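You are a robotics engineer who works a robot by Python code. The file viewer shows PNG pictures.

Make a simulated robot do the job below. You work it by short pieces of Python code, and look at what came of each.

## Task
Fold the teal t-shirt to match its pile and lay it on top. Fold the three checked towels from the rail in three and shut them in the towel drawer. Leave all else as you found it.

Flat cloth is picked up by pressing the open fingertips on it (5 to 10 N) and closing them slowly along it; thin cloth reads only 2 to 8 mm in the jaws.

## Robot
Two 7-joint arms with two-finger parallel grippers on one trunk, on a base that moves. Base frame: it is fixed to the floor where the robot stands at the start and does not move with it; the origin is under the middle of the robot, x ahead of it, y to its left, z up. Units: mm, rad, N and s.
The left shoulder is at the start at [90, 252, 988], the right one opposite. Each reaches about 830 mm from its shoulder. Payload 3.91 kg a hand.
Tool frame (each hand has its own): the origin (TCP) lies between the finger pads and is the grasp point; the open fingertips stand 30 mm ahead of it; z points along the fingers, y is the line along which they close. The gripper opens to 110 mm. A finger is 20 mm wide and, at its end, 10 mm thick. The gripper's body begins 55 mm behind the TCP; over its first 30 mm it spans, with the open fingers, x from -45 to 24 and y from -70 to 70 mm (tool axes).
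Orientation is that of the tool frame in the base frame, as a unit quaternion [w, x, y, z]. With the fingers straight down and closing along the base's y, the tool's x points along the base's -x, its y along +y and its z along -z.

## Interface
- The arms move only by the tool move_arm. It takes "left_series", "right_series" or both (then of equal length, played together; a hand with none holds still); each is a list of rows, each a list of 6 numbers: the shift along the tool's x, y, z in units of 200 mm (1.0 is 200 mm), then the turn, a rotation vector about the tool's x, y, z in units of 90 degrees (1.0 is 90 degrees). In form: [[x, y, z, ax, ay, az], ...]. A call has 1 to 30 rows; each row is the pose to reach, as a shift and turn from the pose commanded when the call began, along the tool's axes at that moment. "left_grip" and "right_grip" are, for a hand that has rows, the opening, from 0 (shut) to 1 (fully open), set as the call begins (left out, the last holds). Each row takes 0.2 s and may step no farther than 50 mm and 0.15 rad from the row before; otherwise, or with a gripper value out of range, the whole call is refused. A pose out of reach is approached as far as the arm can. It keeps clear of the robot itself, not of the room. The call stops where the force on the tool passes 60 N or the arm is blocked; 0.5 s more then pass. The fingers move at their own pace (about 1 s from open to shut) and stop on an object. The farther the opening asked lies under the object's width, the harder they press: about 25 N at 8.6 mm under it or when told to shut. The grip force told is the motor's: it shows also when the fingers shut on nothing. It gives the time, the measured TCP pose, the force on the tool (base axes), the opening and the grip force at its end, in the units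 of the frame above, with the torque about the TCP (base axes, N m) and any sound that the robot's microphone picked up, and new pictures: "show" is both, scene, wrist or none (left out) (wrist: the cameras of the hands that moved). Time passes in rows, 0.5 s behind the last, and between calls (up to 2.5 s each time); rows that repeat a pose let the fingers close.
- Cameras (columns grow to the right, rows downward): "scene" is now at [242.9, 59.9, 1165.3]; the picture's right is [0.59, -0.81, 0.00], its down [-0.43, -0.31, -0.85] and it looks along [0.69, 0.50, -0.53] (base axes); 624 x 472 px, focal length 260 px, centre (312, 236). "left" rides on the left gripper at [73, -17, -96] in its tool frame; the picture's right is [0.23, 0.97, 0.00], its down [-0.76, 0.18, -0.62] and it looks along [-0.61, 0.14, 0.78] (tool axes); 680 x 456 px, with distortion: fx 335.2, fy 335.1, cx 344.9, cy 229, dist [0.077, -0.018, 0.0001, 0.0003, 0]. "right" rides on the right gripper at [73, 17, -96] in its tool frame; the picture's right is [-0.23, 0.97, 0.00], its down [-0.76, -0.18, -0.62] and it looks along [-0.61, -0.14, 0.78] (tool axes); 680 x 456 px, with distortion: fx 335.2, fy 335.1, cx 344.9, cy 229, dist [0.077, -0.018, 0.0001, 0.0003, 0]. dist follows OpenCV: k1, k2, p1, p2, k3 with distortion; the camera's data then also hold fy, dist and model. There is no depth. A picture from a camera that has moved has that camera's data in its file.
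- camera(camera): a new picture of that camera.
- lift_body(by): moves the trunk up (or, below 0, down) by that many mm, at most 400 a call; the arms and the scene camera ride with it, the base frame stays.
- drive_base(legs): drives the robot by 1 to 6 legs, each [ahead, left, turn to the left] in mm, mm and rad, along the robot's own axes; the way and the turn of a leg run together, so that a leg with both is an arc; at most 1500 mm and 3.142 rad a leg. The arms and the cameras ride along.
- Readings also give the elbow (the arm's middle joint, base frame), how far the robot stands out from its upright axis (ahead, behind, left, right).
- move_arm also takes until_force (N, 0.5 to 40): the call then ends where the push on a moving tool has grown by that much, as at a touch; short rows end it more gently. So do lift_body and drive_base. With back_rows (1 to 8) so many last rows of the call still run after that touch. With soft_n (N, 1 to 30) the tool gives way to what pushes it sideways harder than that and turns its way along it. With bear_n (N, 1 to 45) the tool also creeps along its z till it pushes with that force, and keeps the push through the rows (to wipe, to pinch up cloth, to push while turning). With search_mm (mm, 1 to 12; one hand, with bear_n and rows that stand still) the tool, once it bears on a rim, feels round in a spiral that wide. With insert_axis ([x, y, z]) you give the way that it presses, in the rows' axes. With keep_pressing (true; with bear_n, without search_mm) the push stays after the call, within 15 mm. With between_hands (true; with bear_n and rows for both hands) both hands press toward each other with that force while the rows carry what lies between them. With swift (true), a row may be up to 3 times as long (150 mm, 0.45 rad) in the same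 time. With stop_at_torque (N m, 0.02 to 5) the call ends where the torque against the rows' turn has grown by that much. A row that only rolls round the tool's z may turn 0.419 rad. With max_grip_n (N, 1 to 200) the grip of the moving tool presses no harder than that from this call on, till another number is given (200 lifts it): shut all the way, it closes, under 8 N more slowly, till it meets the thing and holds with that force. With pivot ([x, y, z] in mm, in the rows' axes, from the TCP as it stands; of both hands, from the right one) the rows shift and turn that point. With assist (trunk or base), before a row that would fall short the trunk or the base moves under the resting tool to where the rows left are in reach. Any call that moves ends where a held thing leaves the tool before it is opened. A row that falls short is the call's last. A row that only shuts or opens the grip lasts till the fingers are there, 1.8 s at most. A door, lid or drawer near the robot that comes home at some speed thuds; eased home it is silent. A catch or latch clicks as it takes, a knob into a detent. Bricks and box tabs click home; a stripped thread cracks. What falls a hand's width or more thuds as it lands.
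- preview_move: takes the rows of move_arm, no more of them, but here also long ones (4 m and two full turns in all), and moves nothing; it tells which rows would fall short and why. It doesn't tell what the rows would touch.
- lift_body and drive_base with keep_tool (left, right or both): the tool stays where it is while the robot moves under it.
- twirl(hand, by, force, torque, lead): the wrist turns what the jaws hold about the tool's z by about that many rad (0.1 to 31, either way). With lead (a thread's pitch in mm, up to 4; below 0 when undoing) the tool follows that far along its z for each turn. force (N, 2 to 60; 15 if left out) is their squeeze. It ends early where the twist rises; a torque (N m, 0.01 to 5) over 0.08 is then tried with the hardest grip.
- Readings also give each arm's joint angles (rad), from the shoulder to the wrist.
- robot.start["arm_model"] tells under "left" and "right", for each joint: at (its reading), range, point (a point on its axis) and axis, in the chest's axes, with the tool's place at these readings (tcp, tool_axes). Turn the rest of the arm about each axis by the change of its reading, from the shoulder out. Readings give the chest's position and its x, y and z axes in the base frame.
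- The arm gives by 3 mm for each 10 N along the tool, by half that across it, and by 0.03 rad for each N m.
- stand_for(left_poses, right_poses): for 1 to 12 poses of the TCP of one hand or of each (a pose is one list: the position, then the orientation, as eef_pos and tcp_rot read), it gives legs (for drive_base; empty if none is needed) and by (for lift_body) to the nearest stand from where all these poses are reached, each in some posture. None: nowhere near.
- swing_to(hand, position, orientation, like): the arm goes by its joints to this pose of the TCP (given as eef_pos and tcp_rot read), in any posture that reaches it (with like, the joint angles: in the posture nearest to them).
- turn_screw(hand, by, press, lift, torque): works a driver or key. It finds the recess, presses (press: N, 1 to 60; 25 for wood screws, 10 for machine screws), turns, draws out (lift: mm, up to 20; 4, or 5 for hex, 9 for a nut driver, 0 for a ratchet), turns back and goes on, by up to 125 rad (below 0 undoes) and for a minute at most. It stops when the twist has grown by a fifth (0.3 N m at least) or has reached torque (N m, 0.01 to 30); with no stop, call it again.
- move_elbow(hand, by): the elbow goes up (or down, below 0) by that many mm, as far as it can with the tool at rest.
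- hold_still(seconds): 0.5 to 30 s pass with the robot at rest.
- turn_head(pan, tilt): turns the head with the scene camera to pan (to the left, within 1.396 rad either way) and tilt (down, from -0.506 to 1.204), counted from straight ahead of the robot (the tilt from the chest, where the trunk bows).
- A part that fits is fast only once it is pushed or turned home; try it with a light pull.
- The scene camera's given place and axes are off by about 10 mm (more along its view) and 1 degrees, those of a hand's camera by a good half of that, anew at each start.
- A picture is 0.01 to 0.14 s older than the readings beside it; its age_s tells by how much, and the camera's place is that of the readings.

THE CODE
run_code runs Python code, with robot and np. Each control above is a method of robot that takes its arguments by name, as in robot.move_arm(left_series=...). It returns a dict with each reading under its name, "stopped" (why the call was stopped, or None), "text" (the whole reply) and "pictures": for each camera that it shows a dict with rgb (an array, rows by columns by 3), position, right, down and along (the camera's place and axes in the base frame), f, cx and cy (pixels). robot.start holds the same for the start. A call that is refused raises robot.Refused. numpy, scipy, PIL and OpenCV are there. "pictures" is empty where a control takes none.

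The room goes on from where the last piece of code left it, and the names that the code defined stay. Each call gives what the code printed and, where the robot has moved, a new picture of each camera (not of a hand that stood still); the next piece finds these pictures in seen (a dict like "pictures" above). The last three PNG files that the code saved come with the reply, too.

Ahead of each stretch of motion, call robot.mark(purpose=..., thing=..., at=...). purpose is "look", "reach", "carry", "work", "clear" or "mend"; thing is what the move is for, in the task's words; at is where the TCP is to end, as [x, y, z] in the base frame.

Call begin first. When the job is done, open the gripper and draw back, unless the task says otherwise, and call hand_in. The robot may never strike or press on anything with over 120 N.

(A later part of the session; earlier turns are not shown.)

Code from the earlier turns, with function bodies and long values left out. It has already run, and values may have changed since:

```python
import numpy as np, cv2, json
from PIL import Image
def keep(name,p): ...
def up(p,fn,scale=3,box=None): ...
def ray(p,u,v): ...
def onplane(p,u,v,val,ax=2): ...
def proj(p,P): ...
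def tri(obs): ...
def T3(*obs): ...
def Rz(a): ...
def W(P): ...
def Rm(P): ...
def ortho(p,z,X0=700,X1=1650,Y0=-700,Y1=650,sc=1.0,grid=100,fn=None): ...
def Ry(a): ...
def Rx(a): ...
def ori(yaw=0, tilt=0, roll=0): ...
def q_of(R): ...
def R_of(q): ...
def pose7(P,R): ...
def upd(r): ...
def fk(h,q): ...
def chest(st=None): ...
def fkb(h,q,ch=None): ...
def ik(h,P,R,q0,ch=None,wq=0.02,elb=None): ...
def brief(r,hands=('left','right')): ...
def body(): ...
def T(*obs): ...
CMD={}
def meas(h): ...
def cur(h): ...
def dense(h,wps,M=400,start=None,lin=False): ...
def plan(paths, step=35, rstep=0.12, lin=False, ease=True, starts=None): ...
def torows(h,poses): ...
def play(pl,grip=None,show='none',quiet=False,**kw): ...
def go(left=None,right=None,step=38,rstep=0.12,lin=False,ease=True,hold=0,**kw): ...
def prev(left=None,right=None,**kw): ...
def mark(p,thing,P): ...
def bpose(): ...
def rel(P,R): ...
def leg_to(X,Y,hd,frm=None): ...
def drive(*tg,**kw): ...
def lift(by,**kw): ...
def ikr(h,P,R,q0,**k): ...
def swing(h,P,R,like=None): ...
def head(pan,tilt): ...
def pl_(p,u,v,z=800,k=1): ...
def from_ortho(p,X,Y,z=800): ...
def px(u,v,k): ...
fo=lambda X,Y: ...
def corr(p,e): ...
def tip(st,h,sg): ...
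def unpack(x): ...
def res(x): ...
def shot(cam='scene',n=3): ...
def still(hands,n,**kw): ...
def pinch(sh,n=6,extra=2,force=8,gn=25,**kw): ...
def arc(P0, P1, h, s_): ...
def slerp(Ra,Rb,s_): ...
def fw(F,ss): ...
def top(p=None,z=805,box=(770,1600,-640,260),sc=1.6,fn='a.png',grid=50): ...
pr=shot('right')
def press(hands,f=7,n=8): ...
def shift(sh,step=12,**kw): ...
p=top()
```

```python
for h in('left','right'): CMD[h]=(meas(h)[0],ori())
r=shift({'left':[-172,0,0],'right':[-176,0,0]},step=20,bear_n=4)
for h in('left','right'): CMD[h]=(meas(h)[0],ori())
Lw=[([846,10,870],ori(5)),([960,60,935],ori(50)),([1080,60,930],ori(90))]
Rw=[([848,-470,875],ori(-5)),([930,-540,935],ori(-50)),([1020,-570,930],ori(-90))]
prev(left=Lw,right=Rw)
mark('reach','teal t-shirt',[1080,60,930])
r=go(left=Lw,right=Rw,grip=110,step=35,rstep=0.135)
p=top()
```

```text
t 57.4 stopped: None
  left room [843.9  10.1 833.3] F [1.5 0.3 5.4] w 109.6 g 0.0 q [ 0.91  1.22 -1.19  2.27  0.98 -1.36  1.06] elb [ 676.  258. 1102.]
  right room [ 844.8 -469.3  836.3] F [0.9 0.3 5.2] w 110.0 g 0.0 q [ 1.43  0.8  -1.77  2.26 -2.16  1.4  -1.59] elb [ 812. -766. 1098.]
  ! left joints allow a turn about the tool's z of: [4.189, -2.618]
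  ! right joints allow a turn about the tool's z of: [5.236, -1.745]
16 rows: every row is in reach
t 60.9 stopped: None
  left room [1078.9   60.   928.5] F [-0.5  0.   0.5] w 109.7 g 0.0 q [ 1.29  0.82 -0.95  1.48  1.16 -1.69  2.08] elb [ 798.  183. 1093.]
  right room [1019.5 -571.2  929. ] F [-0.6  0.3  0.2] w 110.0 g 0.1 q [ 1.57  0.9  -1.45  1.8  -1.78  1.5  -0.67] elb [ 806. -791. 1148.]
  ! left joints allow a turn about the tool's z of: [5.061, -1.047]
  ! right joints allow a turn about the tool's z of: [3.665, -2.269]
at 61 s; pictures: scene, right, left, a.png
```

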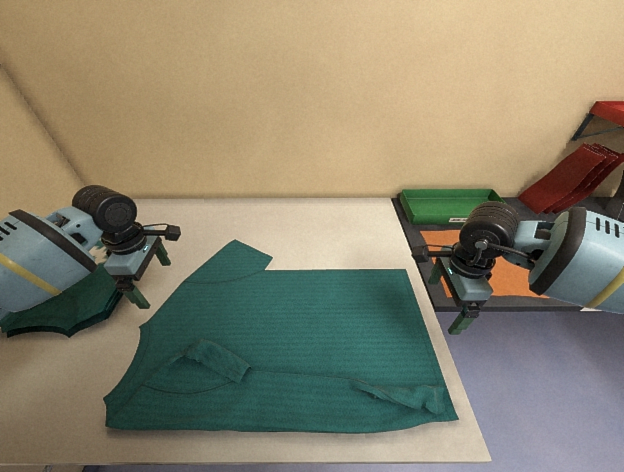

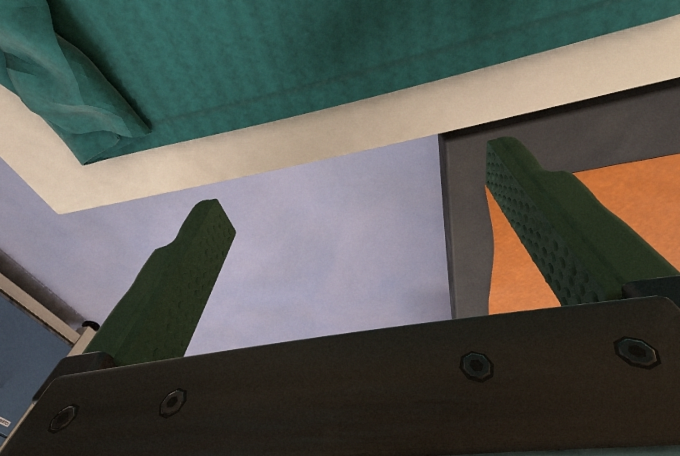

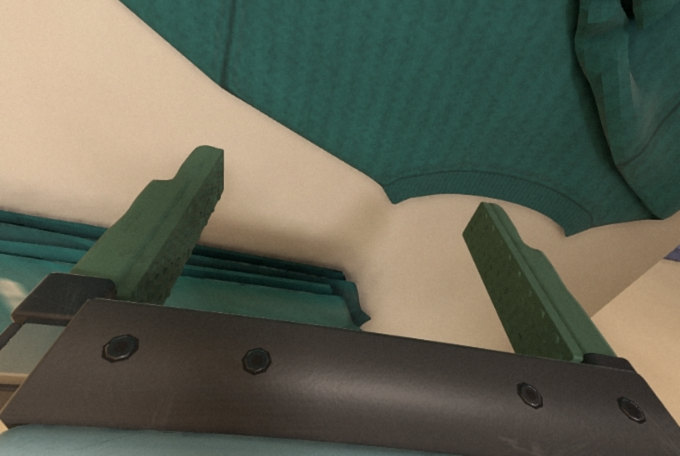

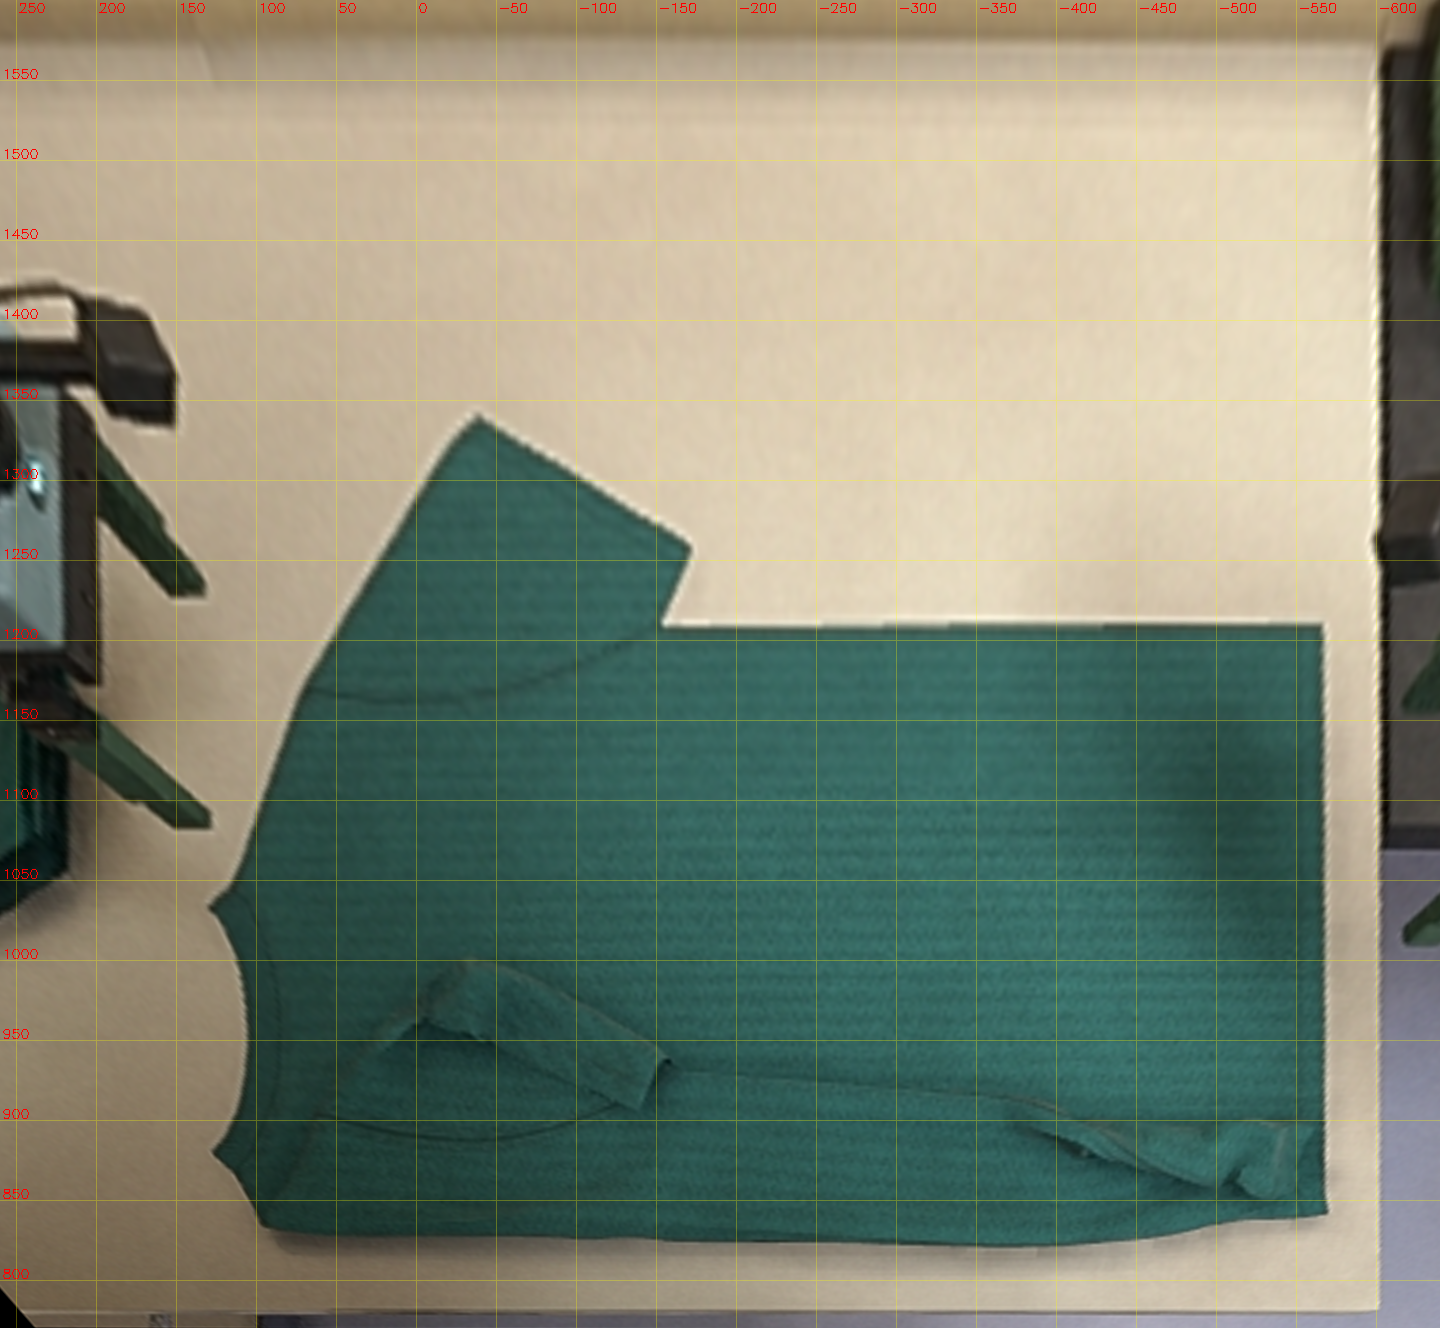

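```python
mark('reach','teal t-shirt',[1309,-40,845])
r=drive((690,-297,0))
Lw=[([1285,-20,890],ori(90)),([1310,-39,848],ori(90))]
Rw=[([1178,-557,890],ori(-90)),([1185,-554,848],ori(-90))]
prev(left=Lw,right=Rw)
r=go(left=Lw,right=Rw,grip=32,step=28)
a=ortho(shot('left'),803,1230,1400,-130,40,sc=4,grid=20); b=ortho(shot('right'),803,1100,1270,-640,-470,sc=4,grid=20)
Image.fromarray(np.hstack([a,b])).save('a.png')
```

```text
t 62.8 stopped: None
  left room [1218.5   55.2  928.6] F [0.  0.2 0. ] w 109.7 g 0.1 q [ 1.29  0.83 -0.94  1.48  1.17 -1.69  2.07] elb [ 937.  179. 1093.]
  right room [1158.3 -575.4  928.8] F [-0.1 -0.3 -0.5] w 110.0 g 0.1 q [ 1.57  0.9  -1.45  1.8  -1.78  1.5  -0.68] elb [ 944. -795. 1148.]
base room [ 688. -297.    0.] 0.003 chest [ 705. -301. 1220.] pitch 17.4 out [600.0, 280.0, 560.0, 570.0] [-469.0, 46.0] [0.002, 0.752]
6 rows: every row is in reach
t 64.7 stopped: None
  left room [1310.6  -39.3  847.8] F [-0.2  0.5 -0.1] w 31.8 g 0.0 q [ 1.39  0.35 -1.03  0.81  1.   -1.5   1.92] elb [1016.   42. 1077.]
  right room [1185.5 -553.7  847.6] F [-0.3 -0.1 -0.2] w 32.2 g 0.1 q [ 1.46  0.75 -1.5   1.58 -1.88  1.36 -0.72] elb [ 966. -758. 1109.]
  ! left joints allow a turn about the tool's z of: [4.887, -1.047]
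  ! right joints allow a turn about the tool's z of: [3.84, -2.269]
at 65 s; pictures: scene, right, left, a.png
```

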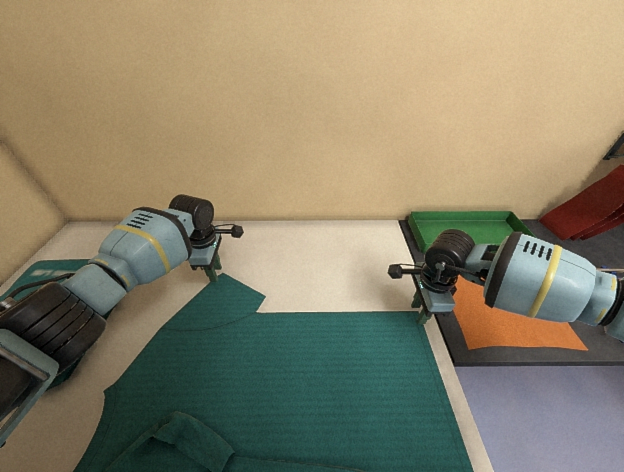

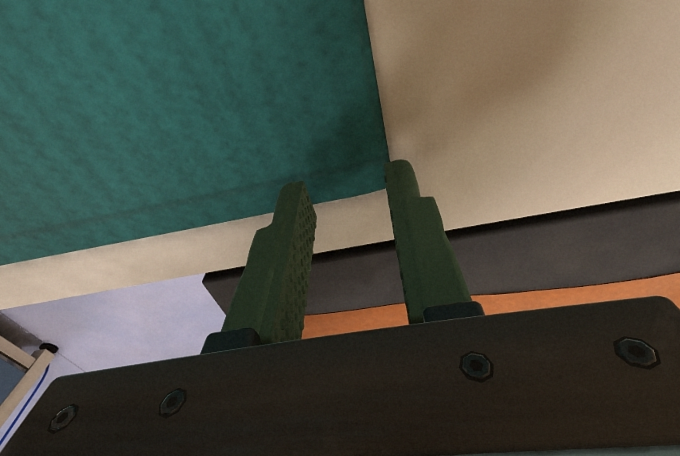

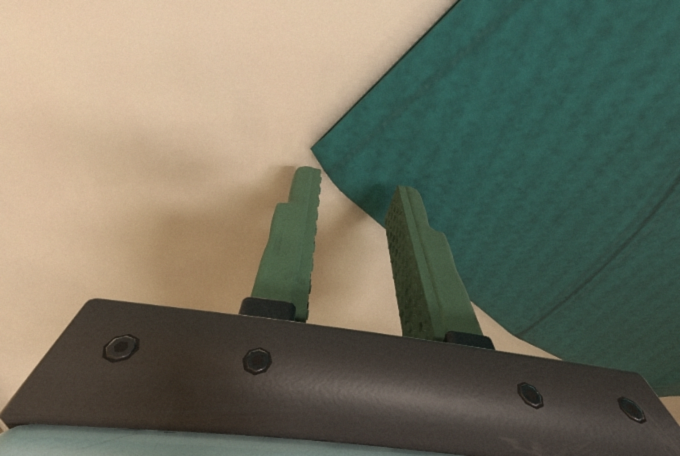

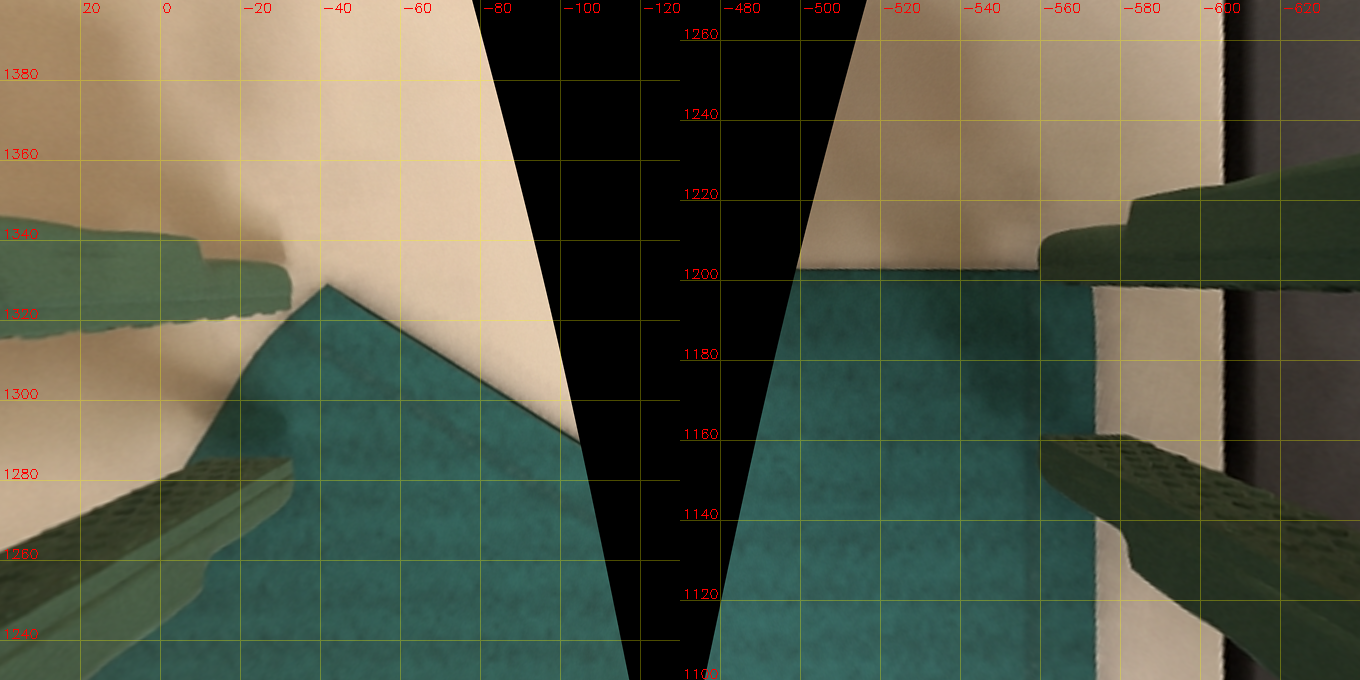

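```python
r=go(left=[([1299,-43,839],None)],right=[([1179,-560,839],None)],step=10,quiet=True)
r=press(('left','right'),8,8)
mark('work','teal t-shirt',[1285,-43,832])
r=pinch({'left':[-13,0],'right':[-13,0]},n=4,extra=3,gn=200)
```

```text
t 67.3 stopped: None
  left room [1298.8  -42.8  827.7] F [0.1 1.4 8.1] w 31.8 g 0.1 q [ 1.34  0.36 -1.03  0.85  0.98 -1.48  1.95] elb [1008.   46. 1064.]
  right room [1179.7 -560.   831.1] F [-0.1 -0.4  7.3] w 32.0 g 0.0 q [ 1.43  0.76 -1.5   1.57 -1.9   1.33 -0.74] elb [ 962. -761. 1103.]
  ! left joints allow a turn about the tool's z of: [4.887, -1.047]
  ! right joints allow a turn about the tool's z of: [3.84, -2.269]
t 68.9 stopped: None
  left room [1287.8  -43.5  827.7] F [ 1.5 -0.1  8.1] w 3.4 g 3.9 q [ 1.3   0.41 -1.02  0.96  0.98 -1.49  2.  ] elb [1000.   60. 1057.]
  right room [1167.6 -559.6  831.4] F [0.9 0.6 7.7] w 4.2 g 25.1 q [ 1.42  0.79 -1.51  1.63 -1.91  1.33 -0.7 ] elb [ 955. -768. 1103.]
  ! left joints allow a turn about the tool's z of: [5.061, -1.047]
  ! right joints allow a turn about the tool's z of: [3.84, -2.269]
at 69 s; pictures: scene, right, left
```

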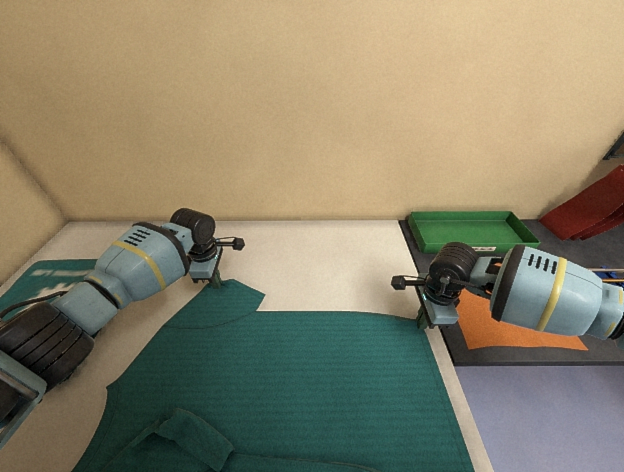

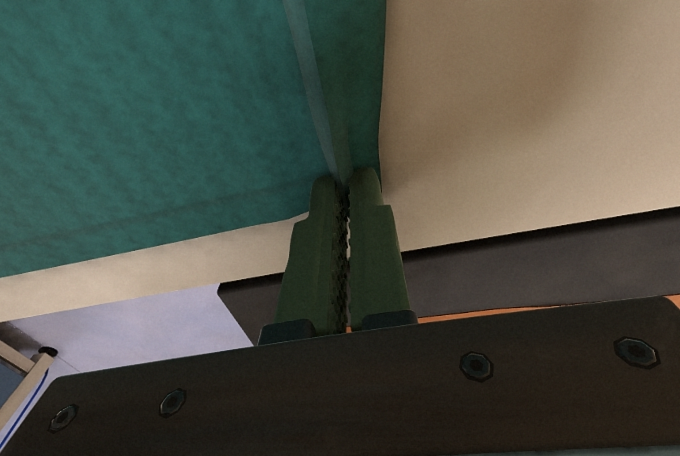

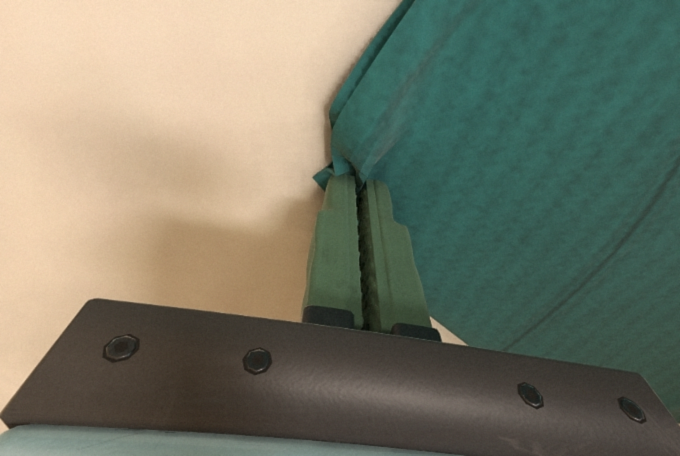

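```python
def lean(t,R): return Ry(-np.radians(t))@R
def tw(X,Y,z,R): return (np.array([X,Y,z],float)-30*R[:,2],R)
zl,zr=799,802
Lw=[tw(1215,-41,zl+72,lean(4,ori(90))),tw(1115,-39,zl+128,lean(9,ori(90))),tw(1025,-39,zl+95,lean(13,ori(90))),tw(960,-39,zl+35,lean(15,ori(90)))]
Rw=[tw(1145,-562,zr+24,lean(6,ori(-90))),tw(1113,-564,zr+42,lean(13,ori(-90))),tw(1088,-564,zr+36,lean(20,ori(-90))),tw(1068,-564,zr+20,lean(25,ori(-90)))]
prev(left=Lw,right=Rw)
mark('work','teal t-shirt',[945,-39,845])
r=go(left=Lw,right=Rw,step=24)
p=top(box=(860,1400,-640,260))
```

```text
14 rows: left hand would fall short: row 12, 13, 14 (row 12: joint 4 at its end (1 is at the shoulder); short by 6.0 mm and 0.0 rad; the last pose is in reach with the trunk moved by -400.0 mm; with assist the robot looks for a place from which the rows are in reach)
t 73.1 stopped: None
  left room [989.1 -38.7 895.7] F [-0.2  0.1  0.2] w 3.1 g 3.7 q [ 0.77  1.13 -0.96  2.51  0.77 -1.56  2.78] elb [ 815.  241. 1074.]
  right room [1062.7 -563.3  852.5] F [-0.4  0.4  0.3] w 4.2 g 24.8 q [ 1.25  1.1  -1.56  2.28 -2.55  1.24 -0.22] elb [ 869. -835. 1110.]
  ! left hand out of reach, approached as far as the arm can: row 18 (row 18: joint 4 at its end (1 is at the shoulder); short by 18.0 mm and 0.017 rad)
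  ! left joints allow a turn about the tool's z of: [6.109, -0.873]
  ! right joints allow a turn about the tool's z of: [4.014, -3.316]
at 73 s; pictures: scene, right, left, a.png
```

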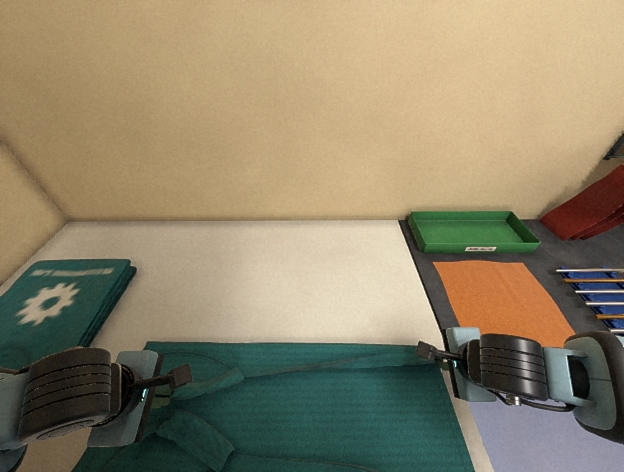

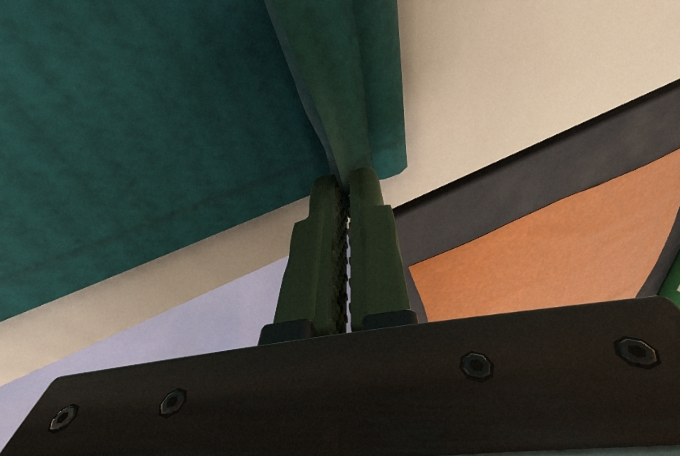

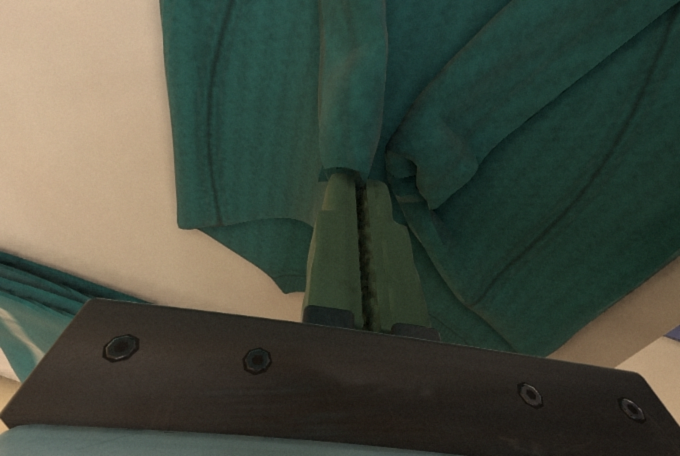

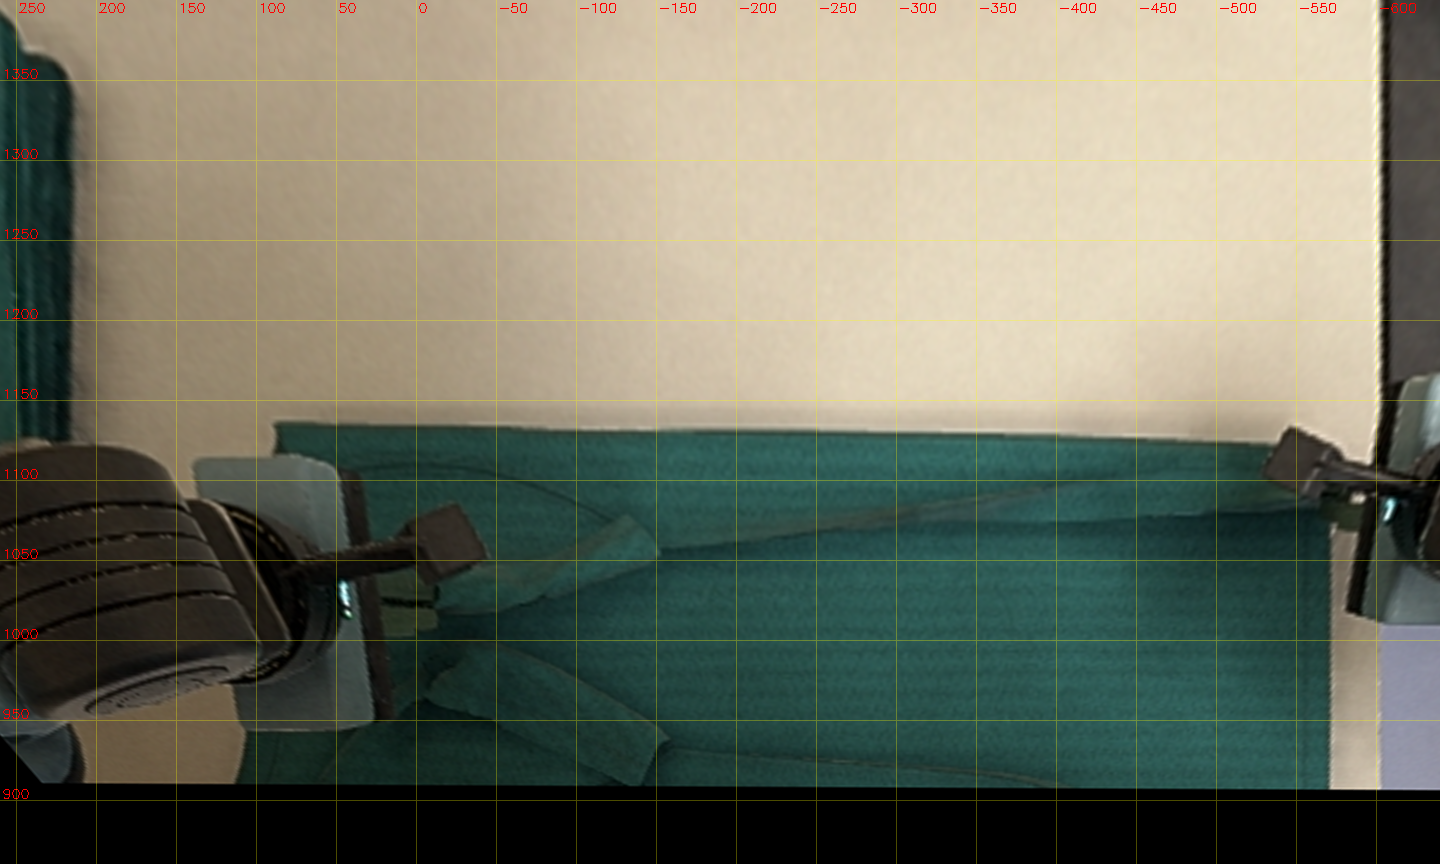

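```python
CMD.clear()
Lw=[tw(972,-39,zl+45,lean(4,ori(90))),tw(946,-39,zl+15,lean(0,ori(90)))]
Rw=[tw(1064,-564,zr+18,lean(20,ori(-90))),tw(1052,-564,zr+10,lean(18,ori(-90)))]
def okprev(left=None,right=None,**kw):
    paths={h:w for h,w in(('left',left),('right',right)) if w is not None}
    pl=plan(paths,**kw); N=len(next(iter(pl.values())))
    idx=np.unique(np.linspace(0,N-1,min(N,30)).round().astype(int))
    t=robot.preview_move(**{h+'_series':torows(h,[p[i] for i in idx]) for h,p in pl.items()})['text']
    if 'every row is in reach' not in t: raise Exception(t)
okprev(left=Lw,right=Rw,step=16)
r=go(left=Lw,right=Rw,step=16)
p=top(box=(860,1400,-640,260))
```

```text
t 74.6 stopped: None
  left room [946.5 -39.1 844.7] F [ 0.5 -0.   2.1] w 3.1 g 3.3 q [ 0.69  1.09 -1.01  2.41  0.86 -1.56  2.74] elb [ 806.  235. 1057.]
  right room [1042.6 -564.   840.6] F [-0.2  0.5  0.6] w 4.3 g 24.9 q [ 1.23  1.1  -1.57  2.28 -2.5   1.25 -0.23] elb [ 866. -837. 1108.]
  ! left joints allow a turn about the tool's z of: [5.934, -0.698]
  ! right joints allow a turn about the tool's z of: [4.189, -3.142]
at 75 s; pictures: scene, right, left, a.png
```

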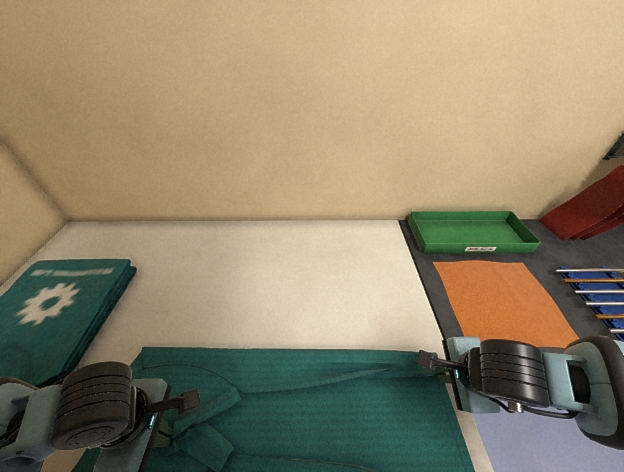

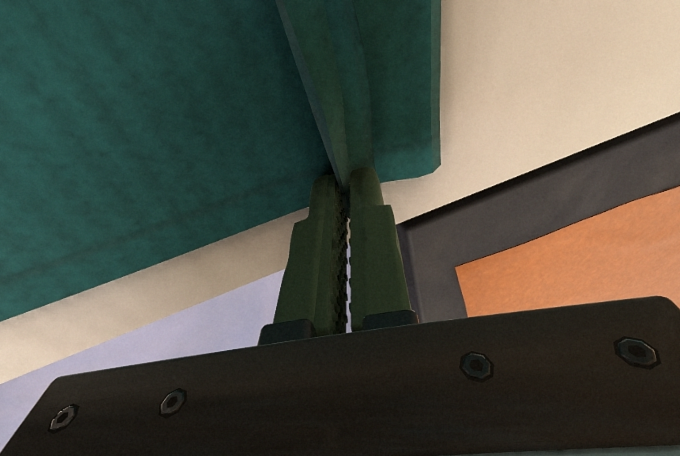

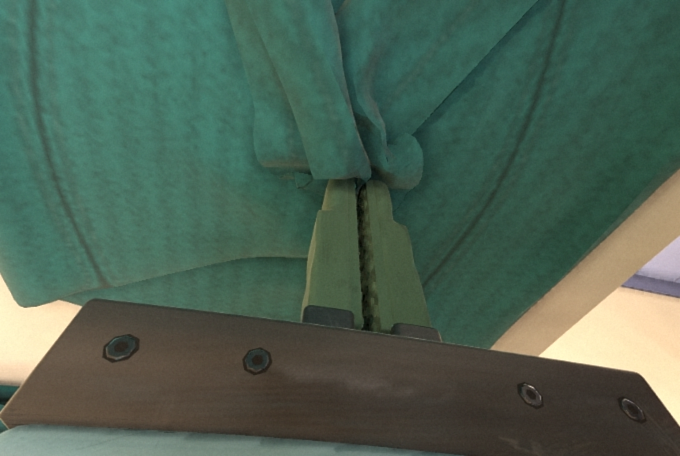

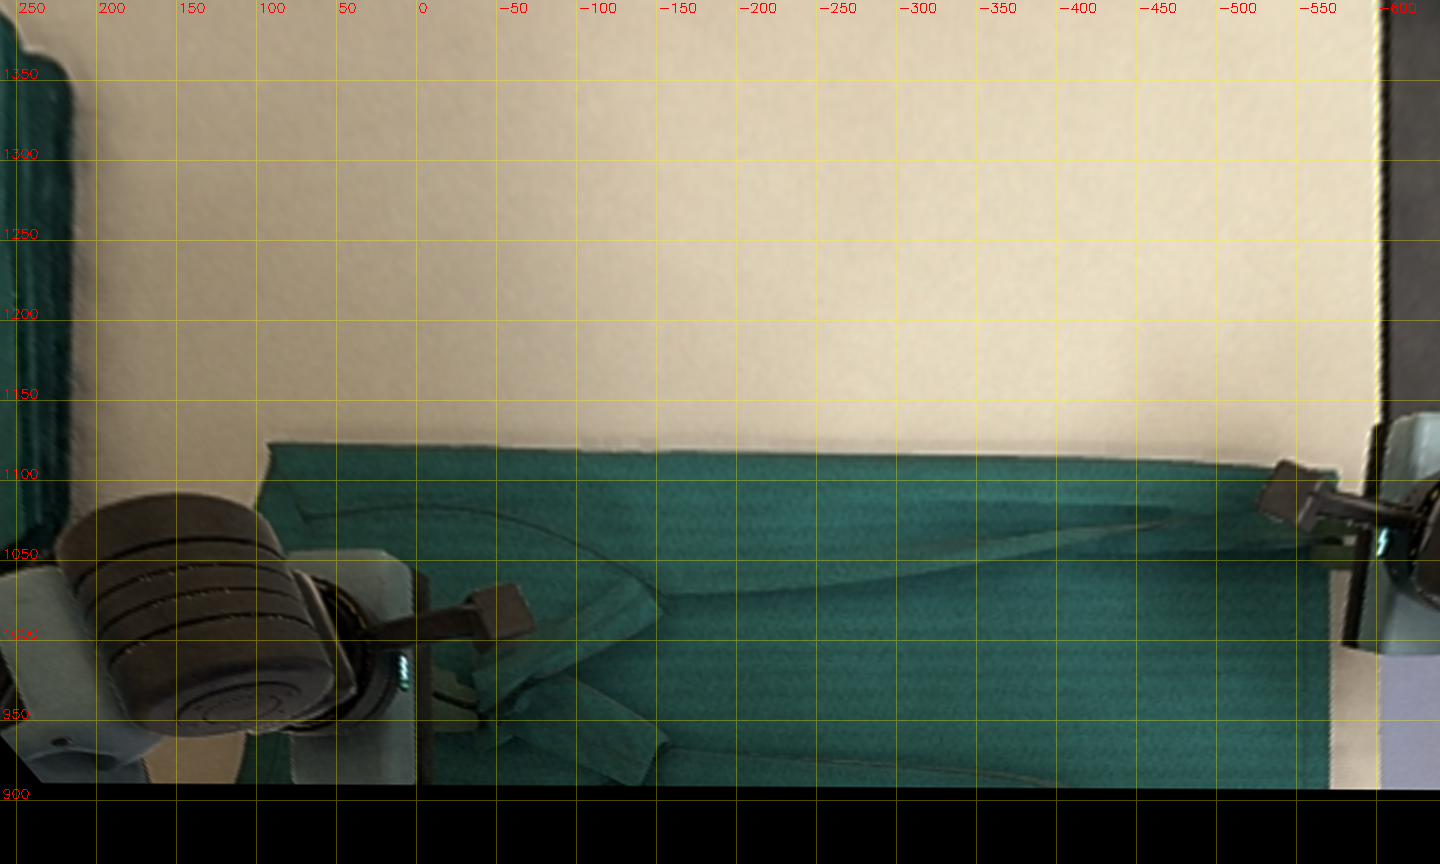

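```python
mark('clear','teal t-shirt',[960,-30,930])
Lw=[tw(930,-39,zl+21,lean(-6,ori(90))),tw(897,-39,zl+27,lean(-17,ori(90)))]
Rw=[tw(1034,-562,zr+10,lean(12,ori(-90))),tw(1000,-560,zr+12,lean(4,ori(-90)))]
okprev(left=Lw,right=Rw,step=10)
r=go(left=Lw,right=Rw,step=10,grip=40,ease=False,quiet=True)
Lw=[tw(905,-35,zl+60,lean(-17,ori(90))),([1020,20,935],ori(90))]
Rw=[tw(1000,-562,zr+50,lean(2,ori(-90))),([1080,-590,935],ori(-90))]
okprev(left=Lw,right=Rw)
r=go(left=Lw,right=Rw)
p=top(box=(860,1400,-640,260))
```

```text
t 78.0 stopped: None
  left room [1020.4   19.5  935.1] F [-0.3  0.2  0. ] w 40.1 g 0.1 q [ 0.91  1.21 -0.8   2.3   1.24 -1.65  2.52] elb [ 821.  255. 1111.]
  right room [1079.5 -590.2  935. ] F [-1.1 -0.3  0.1] w 40.3 g 0.0 q [ 1.52  1.09 -1.44  2.12 -1.81  1.49 -0.56] elb [ 894. -835. 1155.]
  ! left joints allow a turn about the tool's z of: [5.585, -0.524]
  ! right joints allow a turn about the tool's z of: [3.491, -2.443]
at 78 s; pictures: scene, right, left, a.png
```

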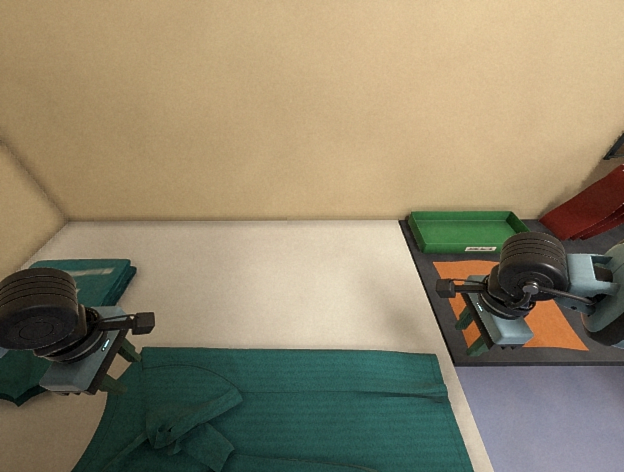

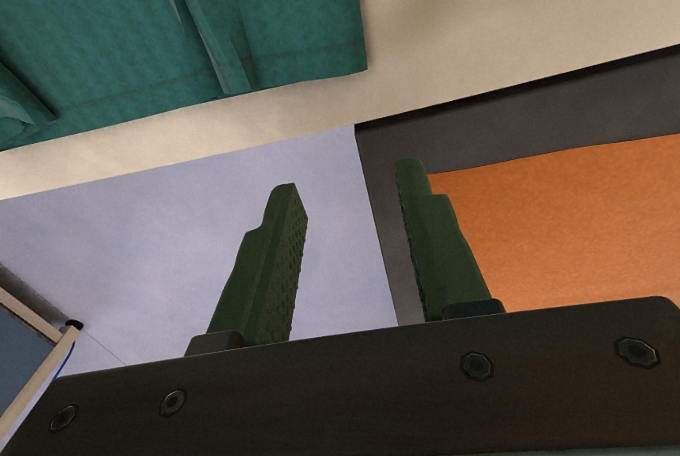

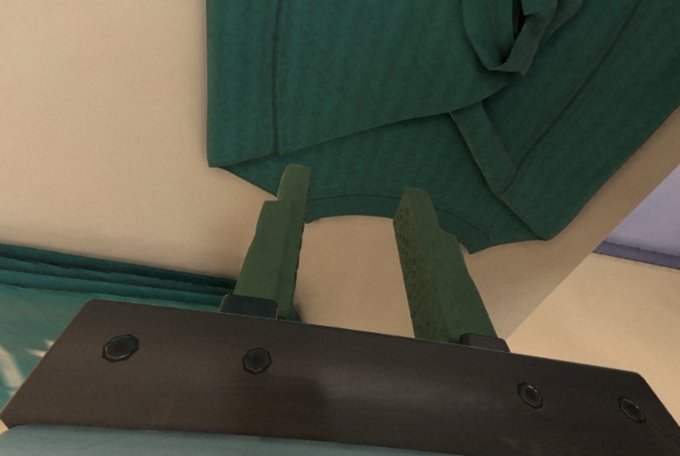

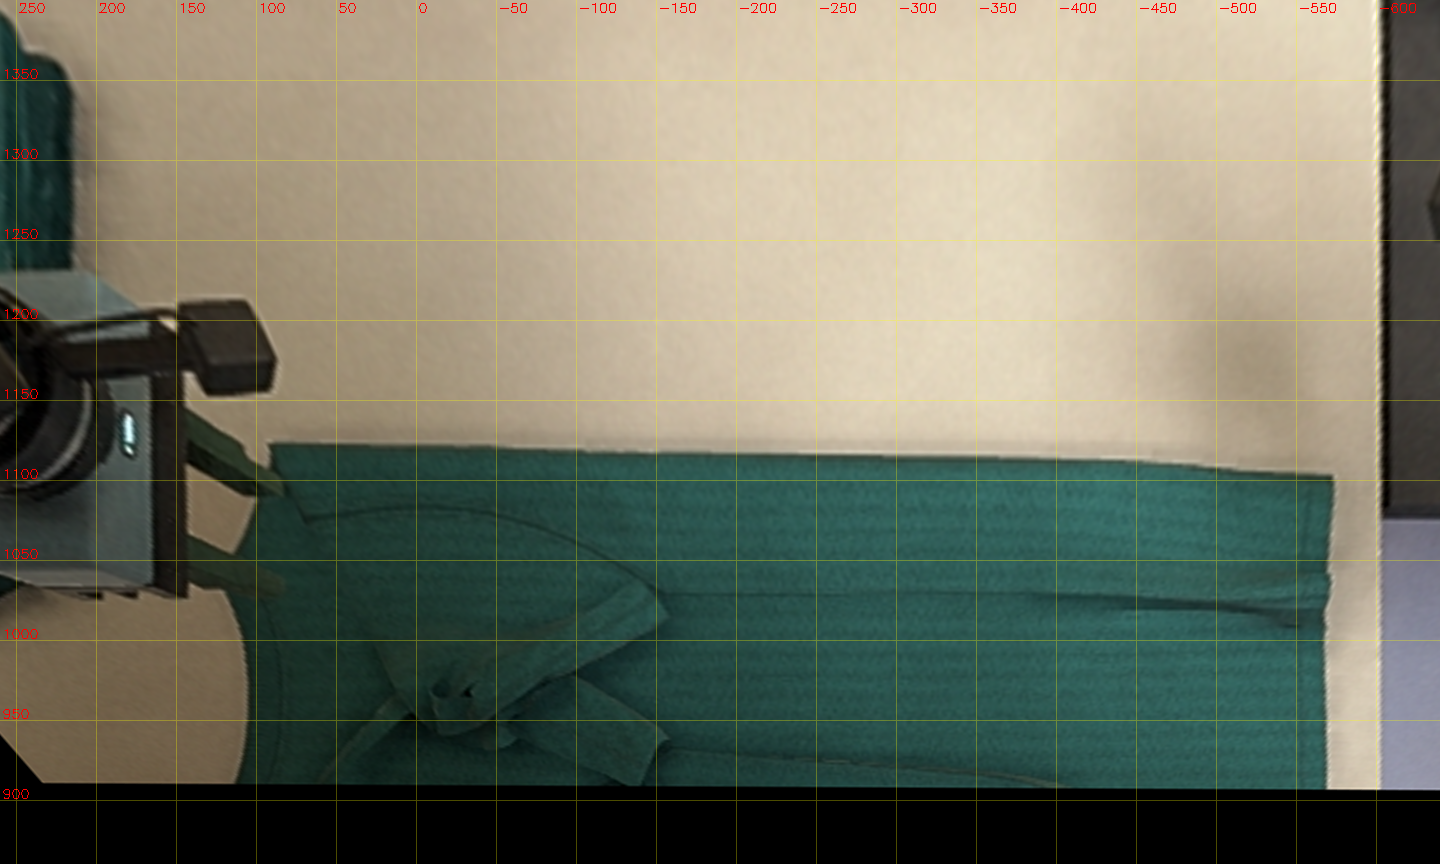

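```python
mark('reach','teal t-shirt',[858,-550,845])
r=drive((580,-485,0))
r=head(0.1,1.0)
p=top(box=(760,1200,-640,260)); up(p,'b.png',3)
```

```text
t 80.4 stopped: None
  left room [ 915.2 -169.9  934.8] F [-0.4  0.2  0. ] w 40.1 g 0.1 q [ 0.91  1.21 -0.8   2.3   1.24 -1.65  2.52] elb [ 718.   66. 1112.]
  right room [ 970.2 -780.1  935. ] F [-0.6  0.   0. ] w 40.3 g 0.0 q [ 1.52  1.1  -1.44  2.12 -1.81  1.49 -0.56] elb [  782. -1025.  1155.]
base room [ 582. -485.    0.] -0.005 chest [ 599. -488. 1220.] pitch 17.5 out [450.0, 280.0, 630.0, 600.0] [-468.0, 46.0] [0.002, 0.752]
at 82 s; pictures: scene, right, left, a.png, b.png
```

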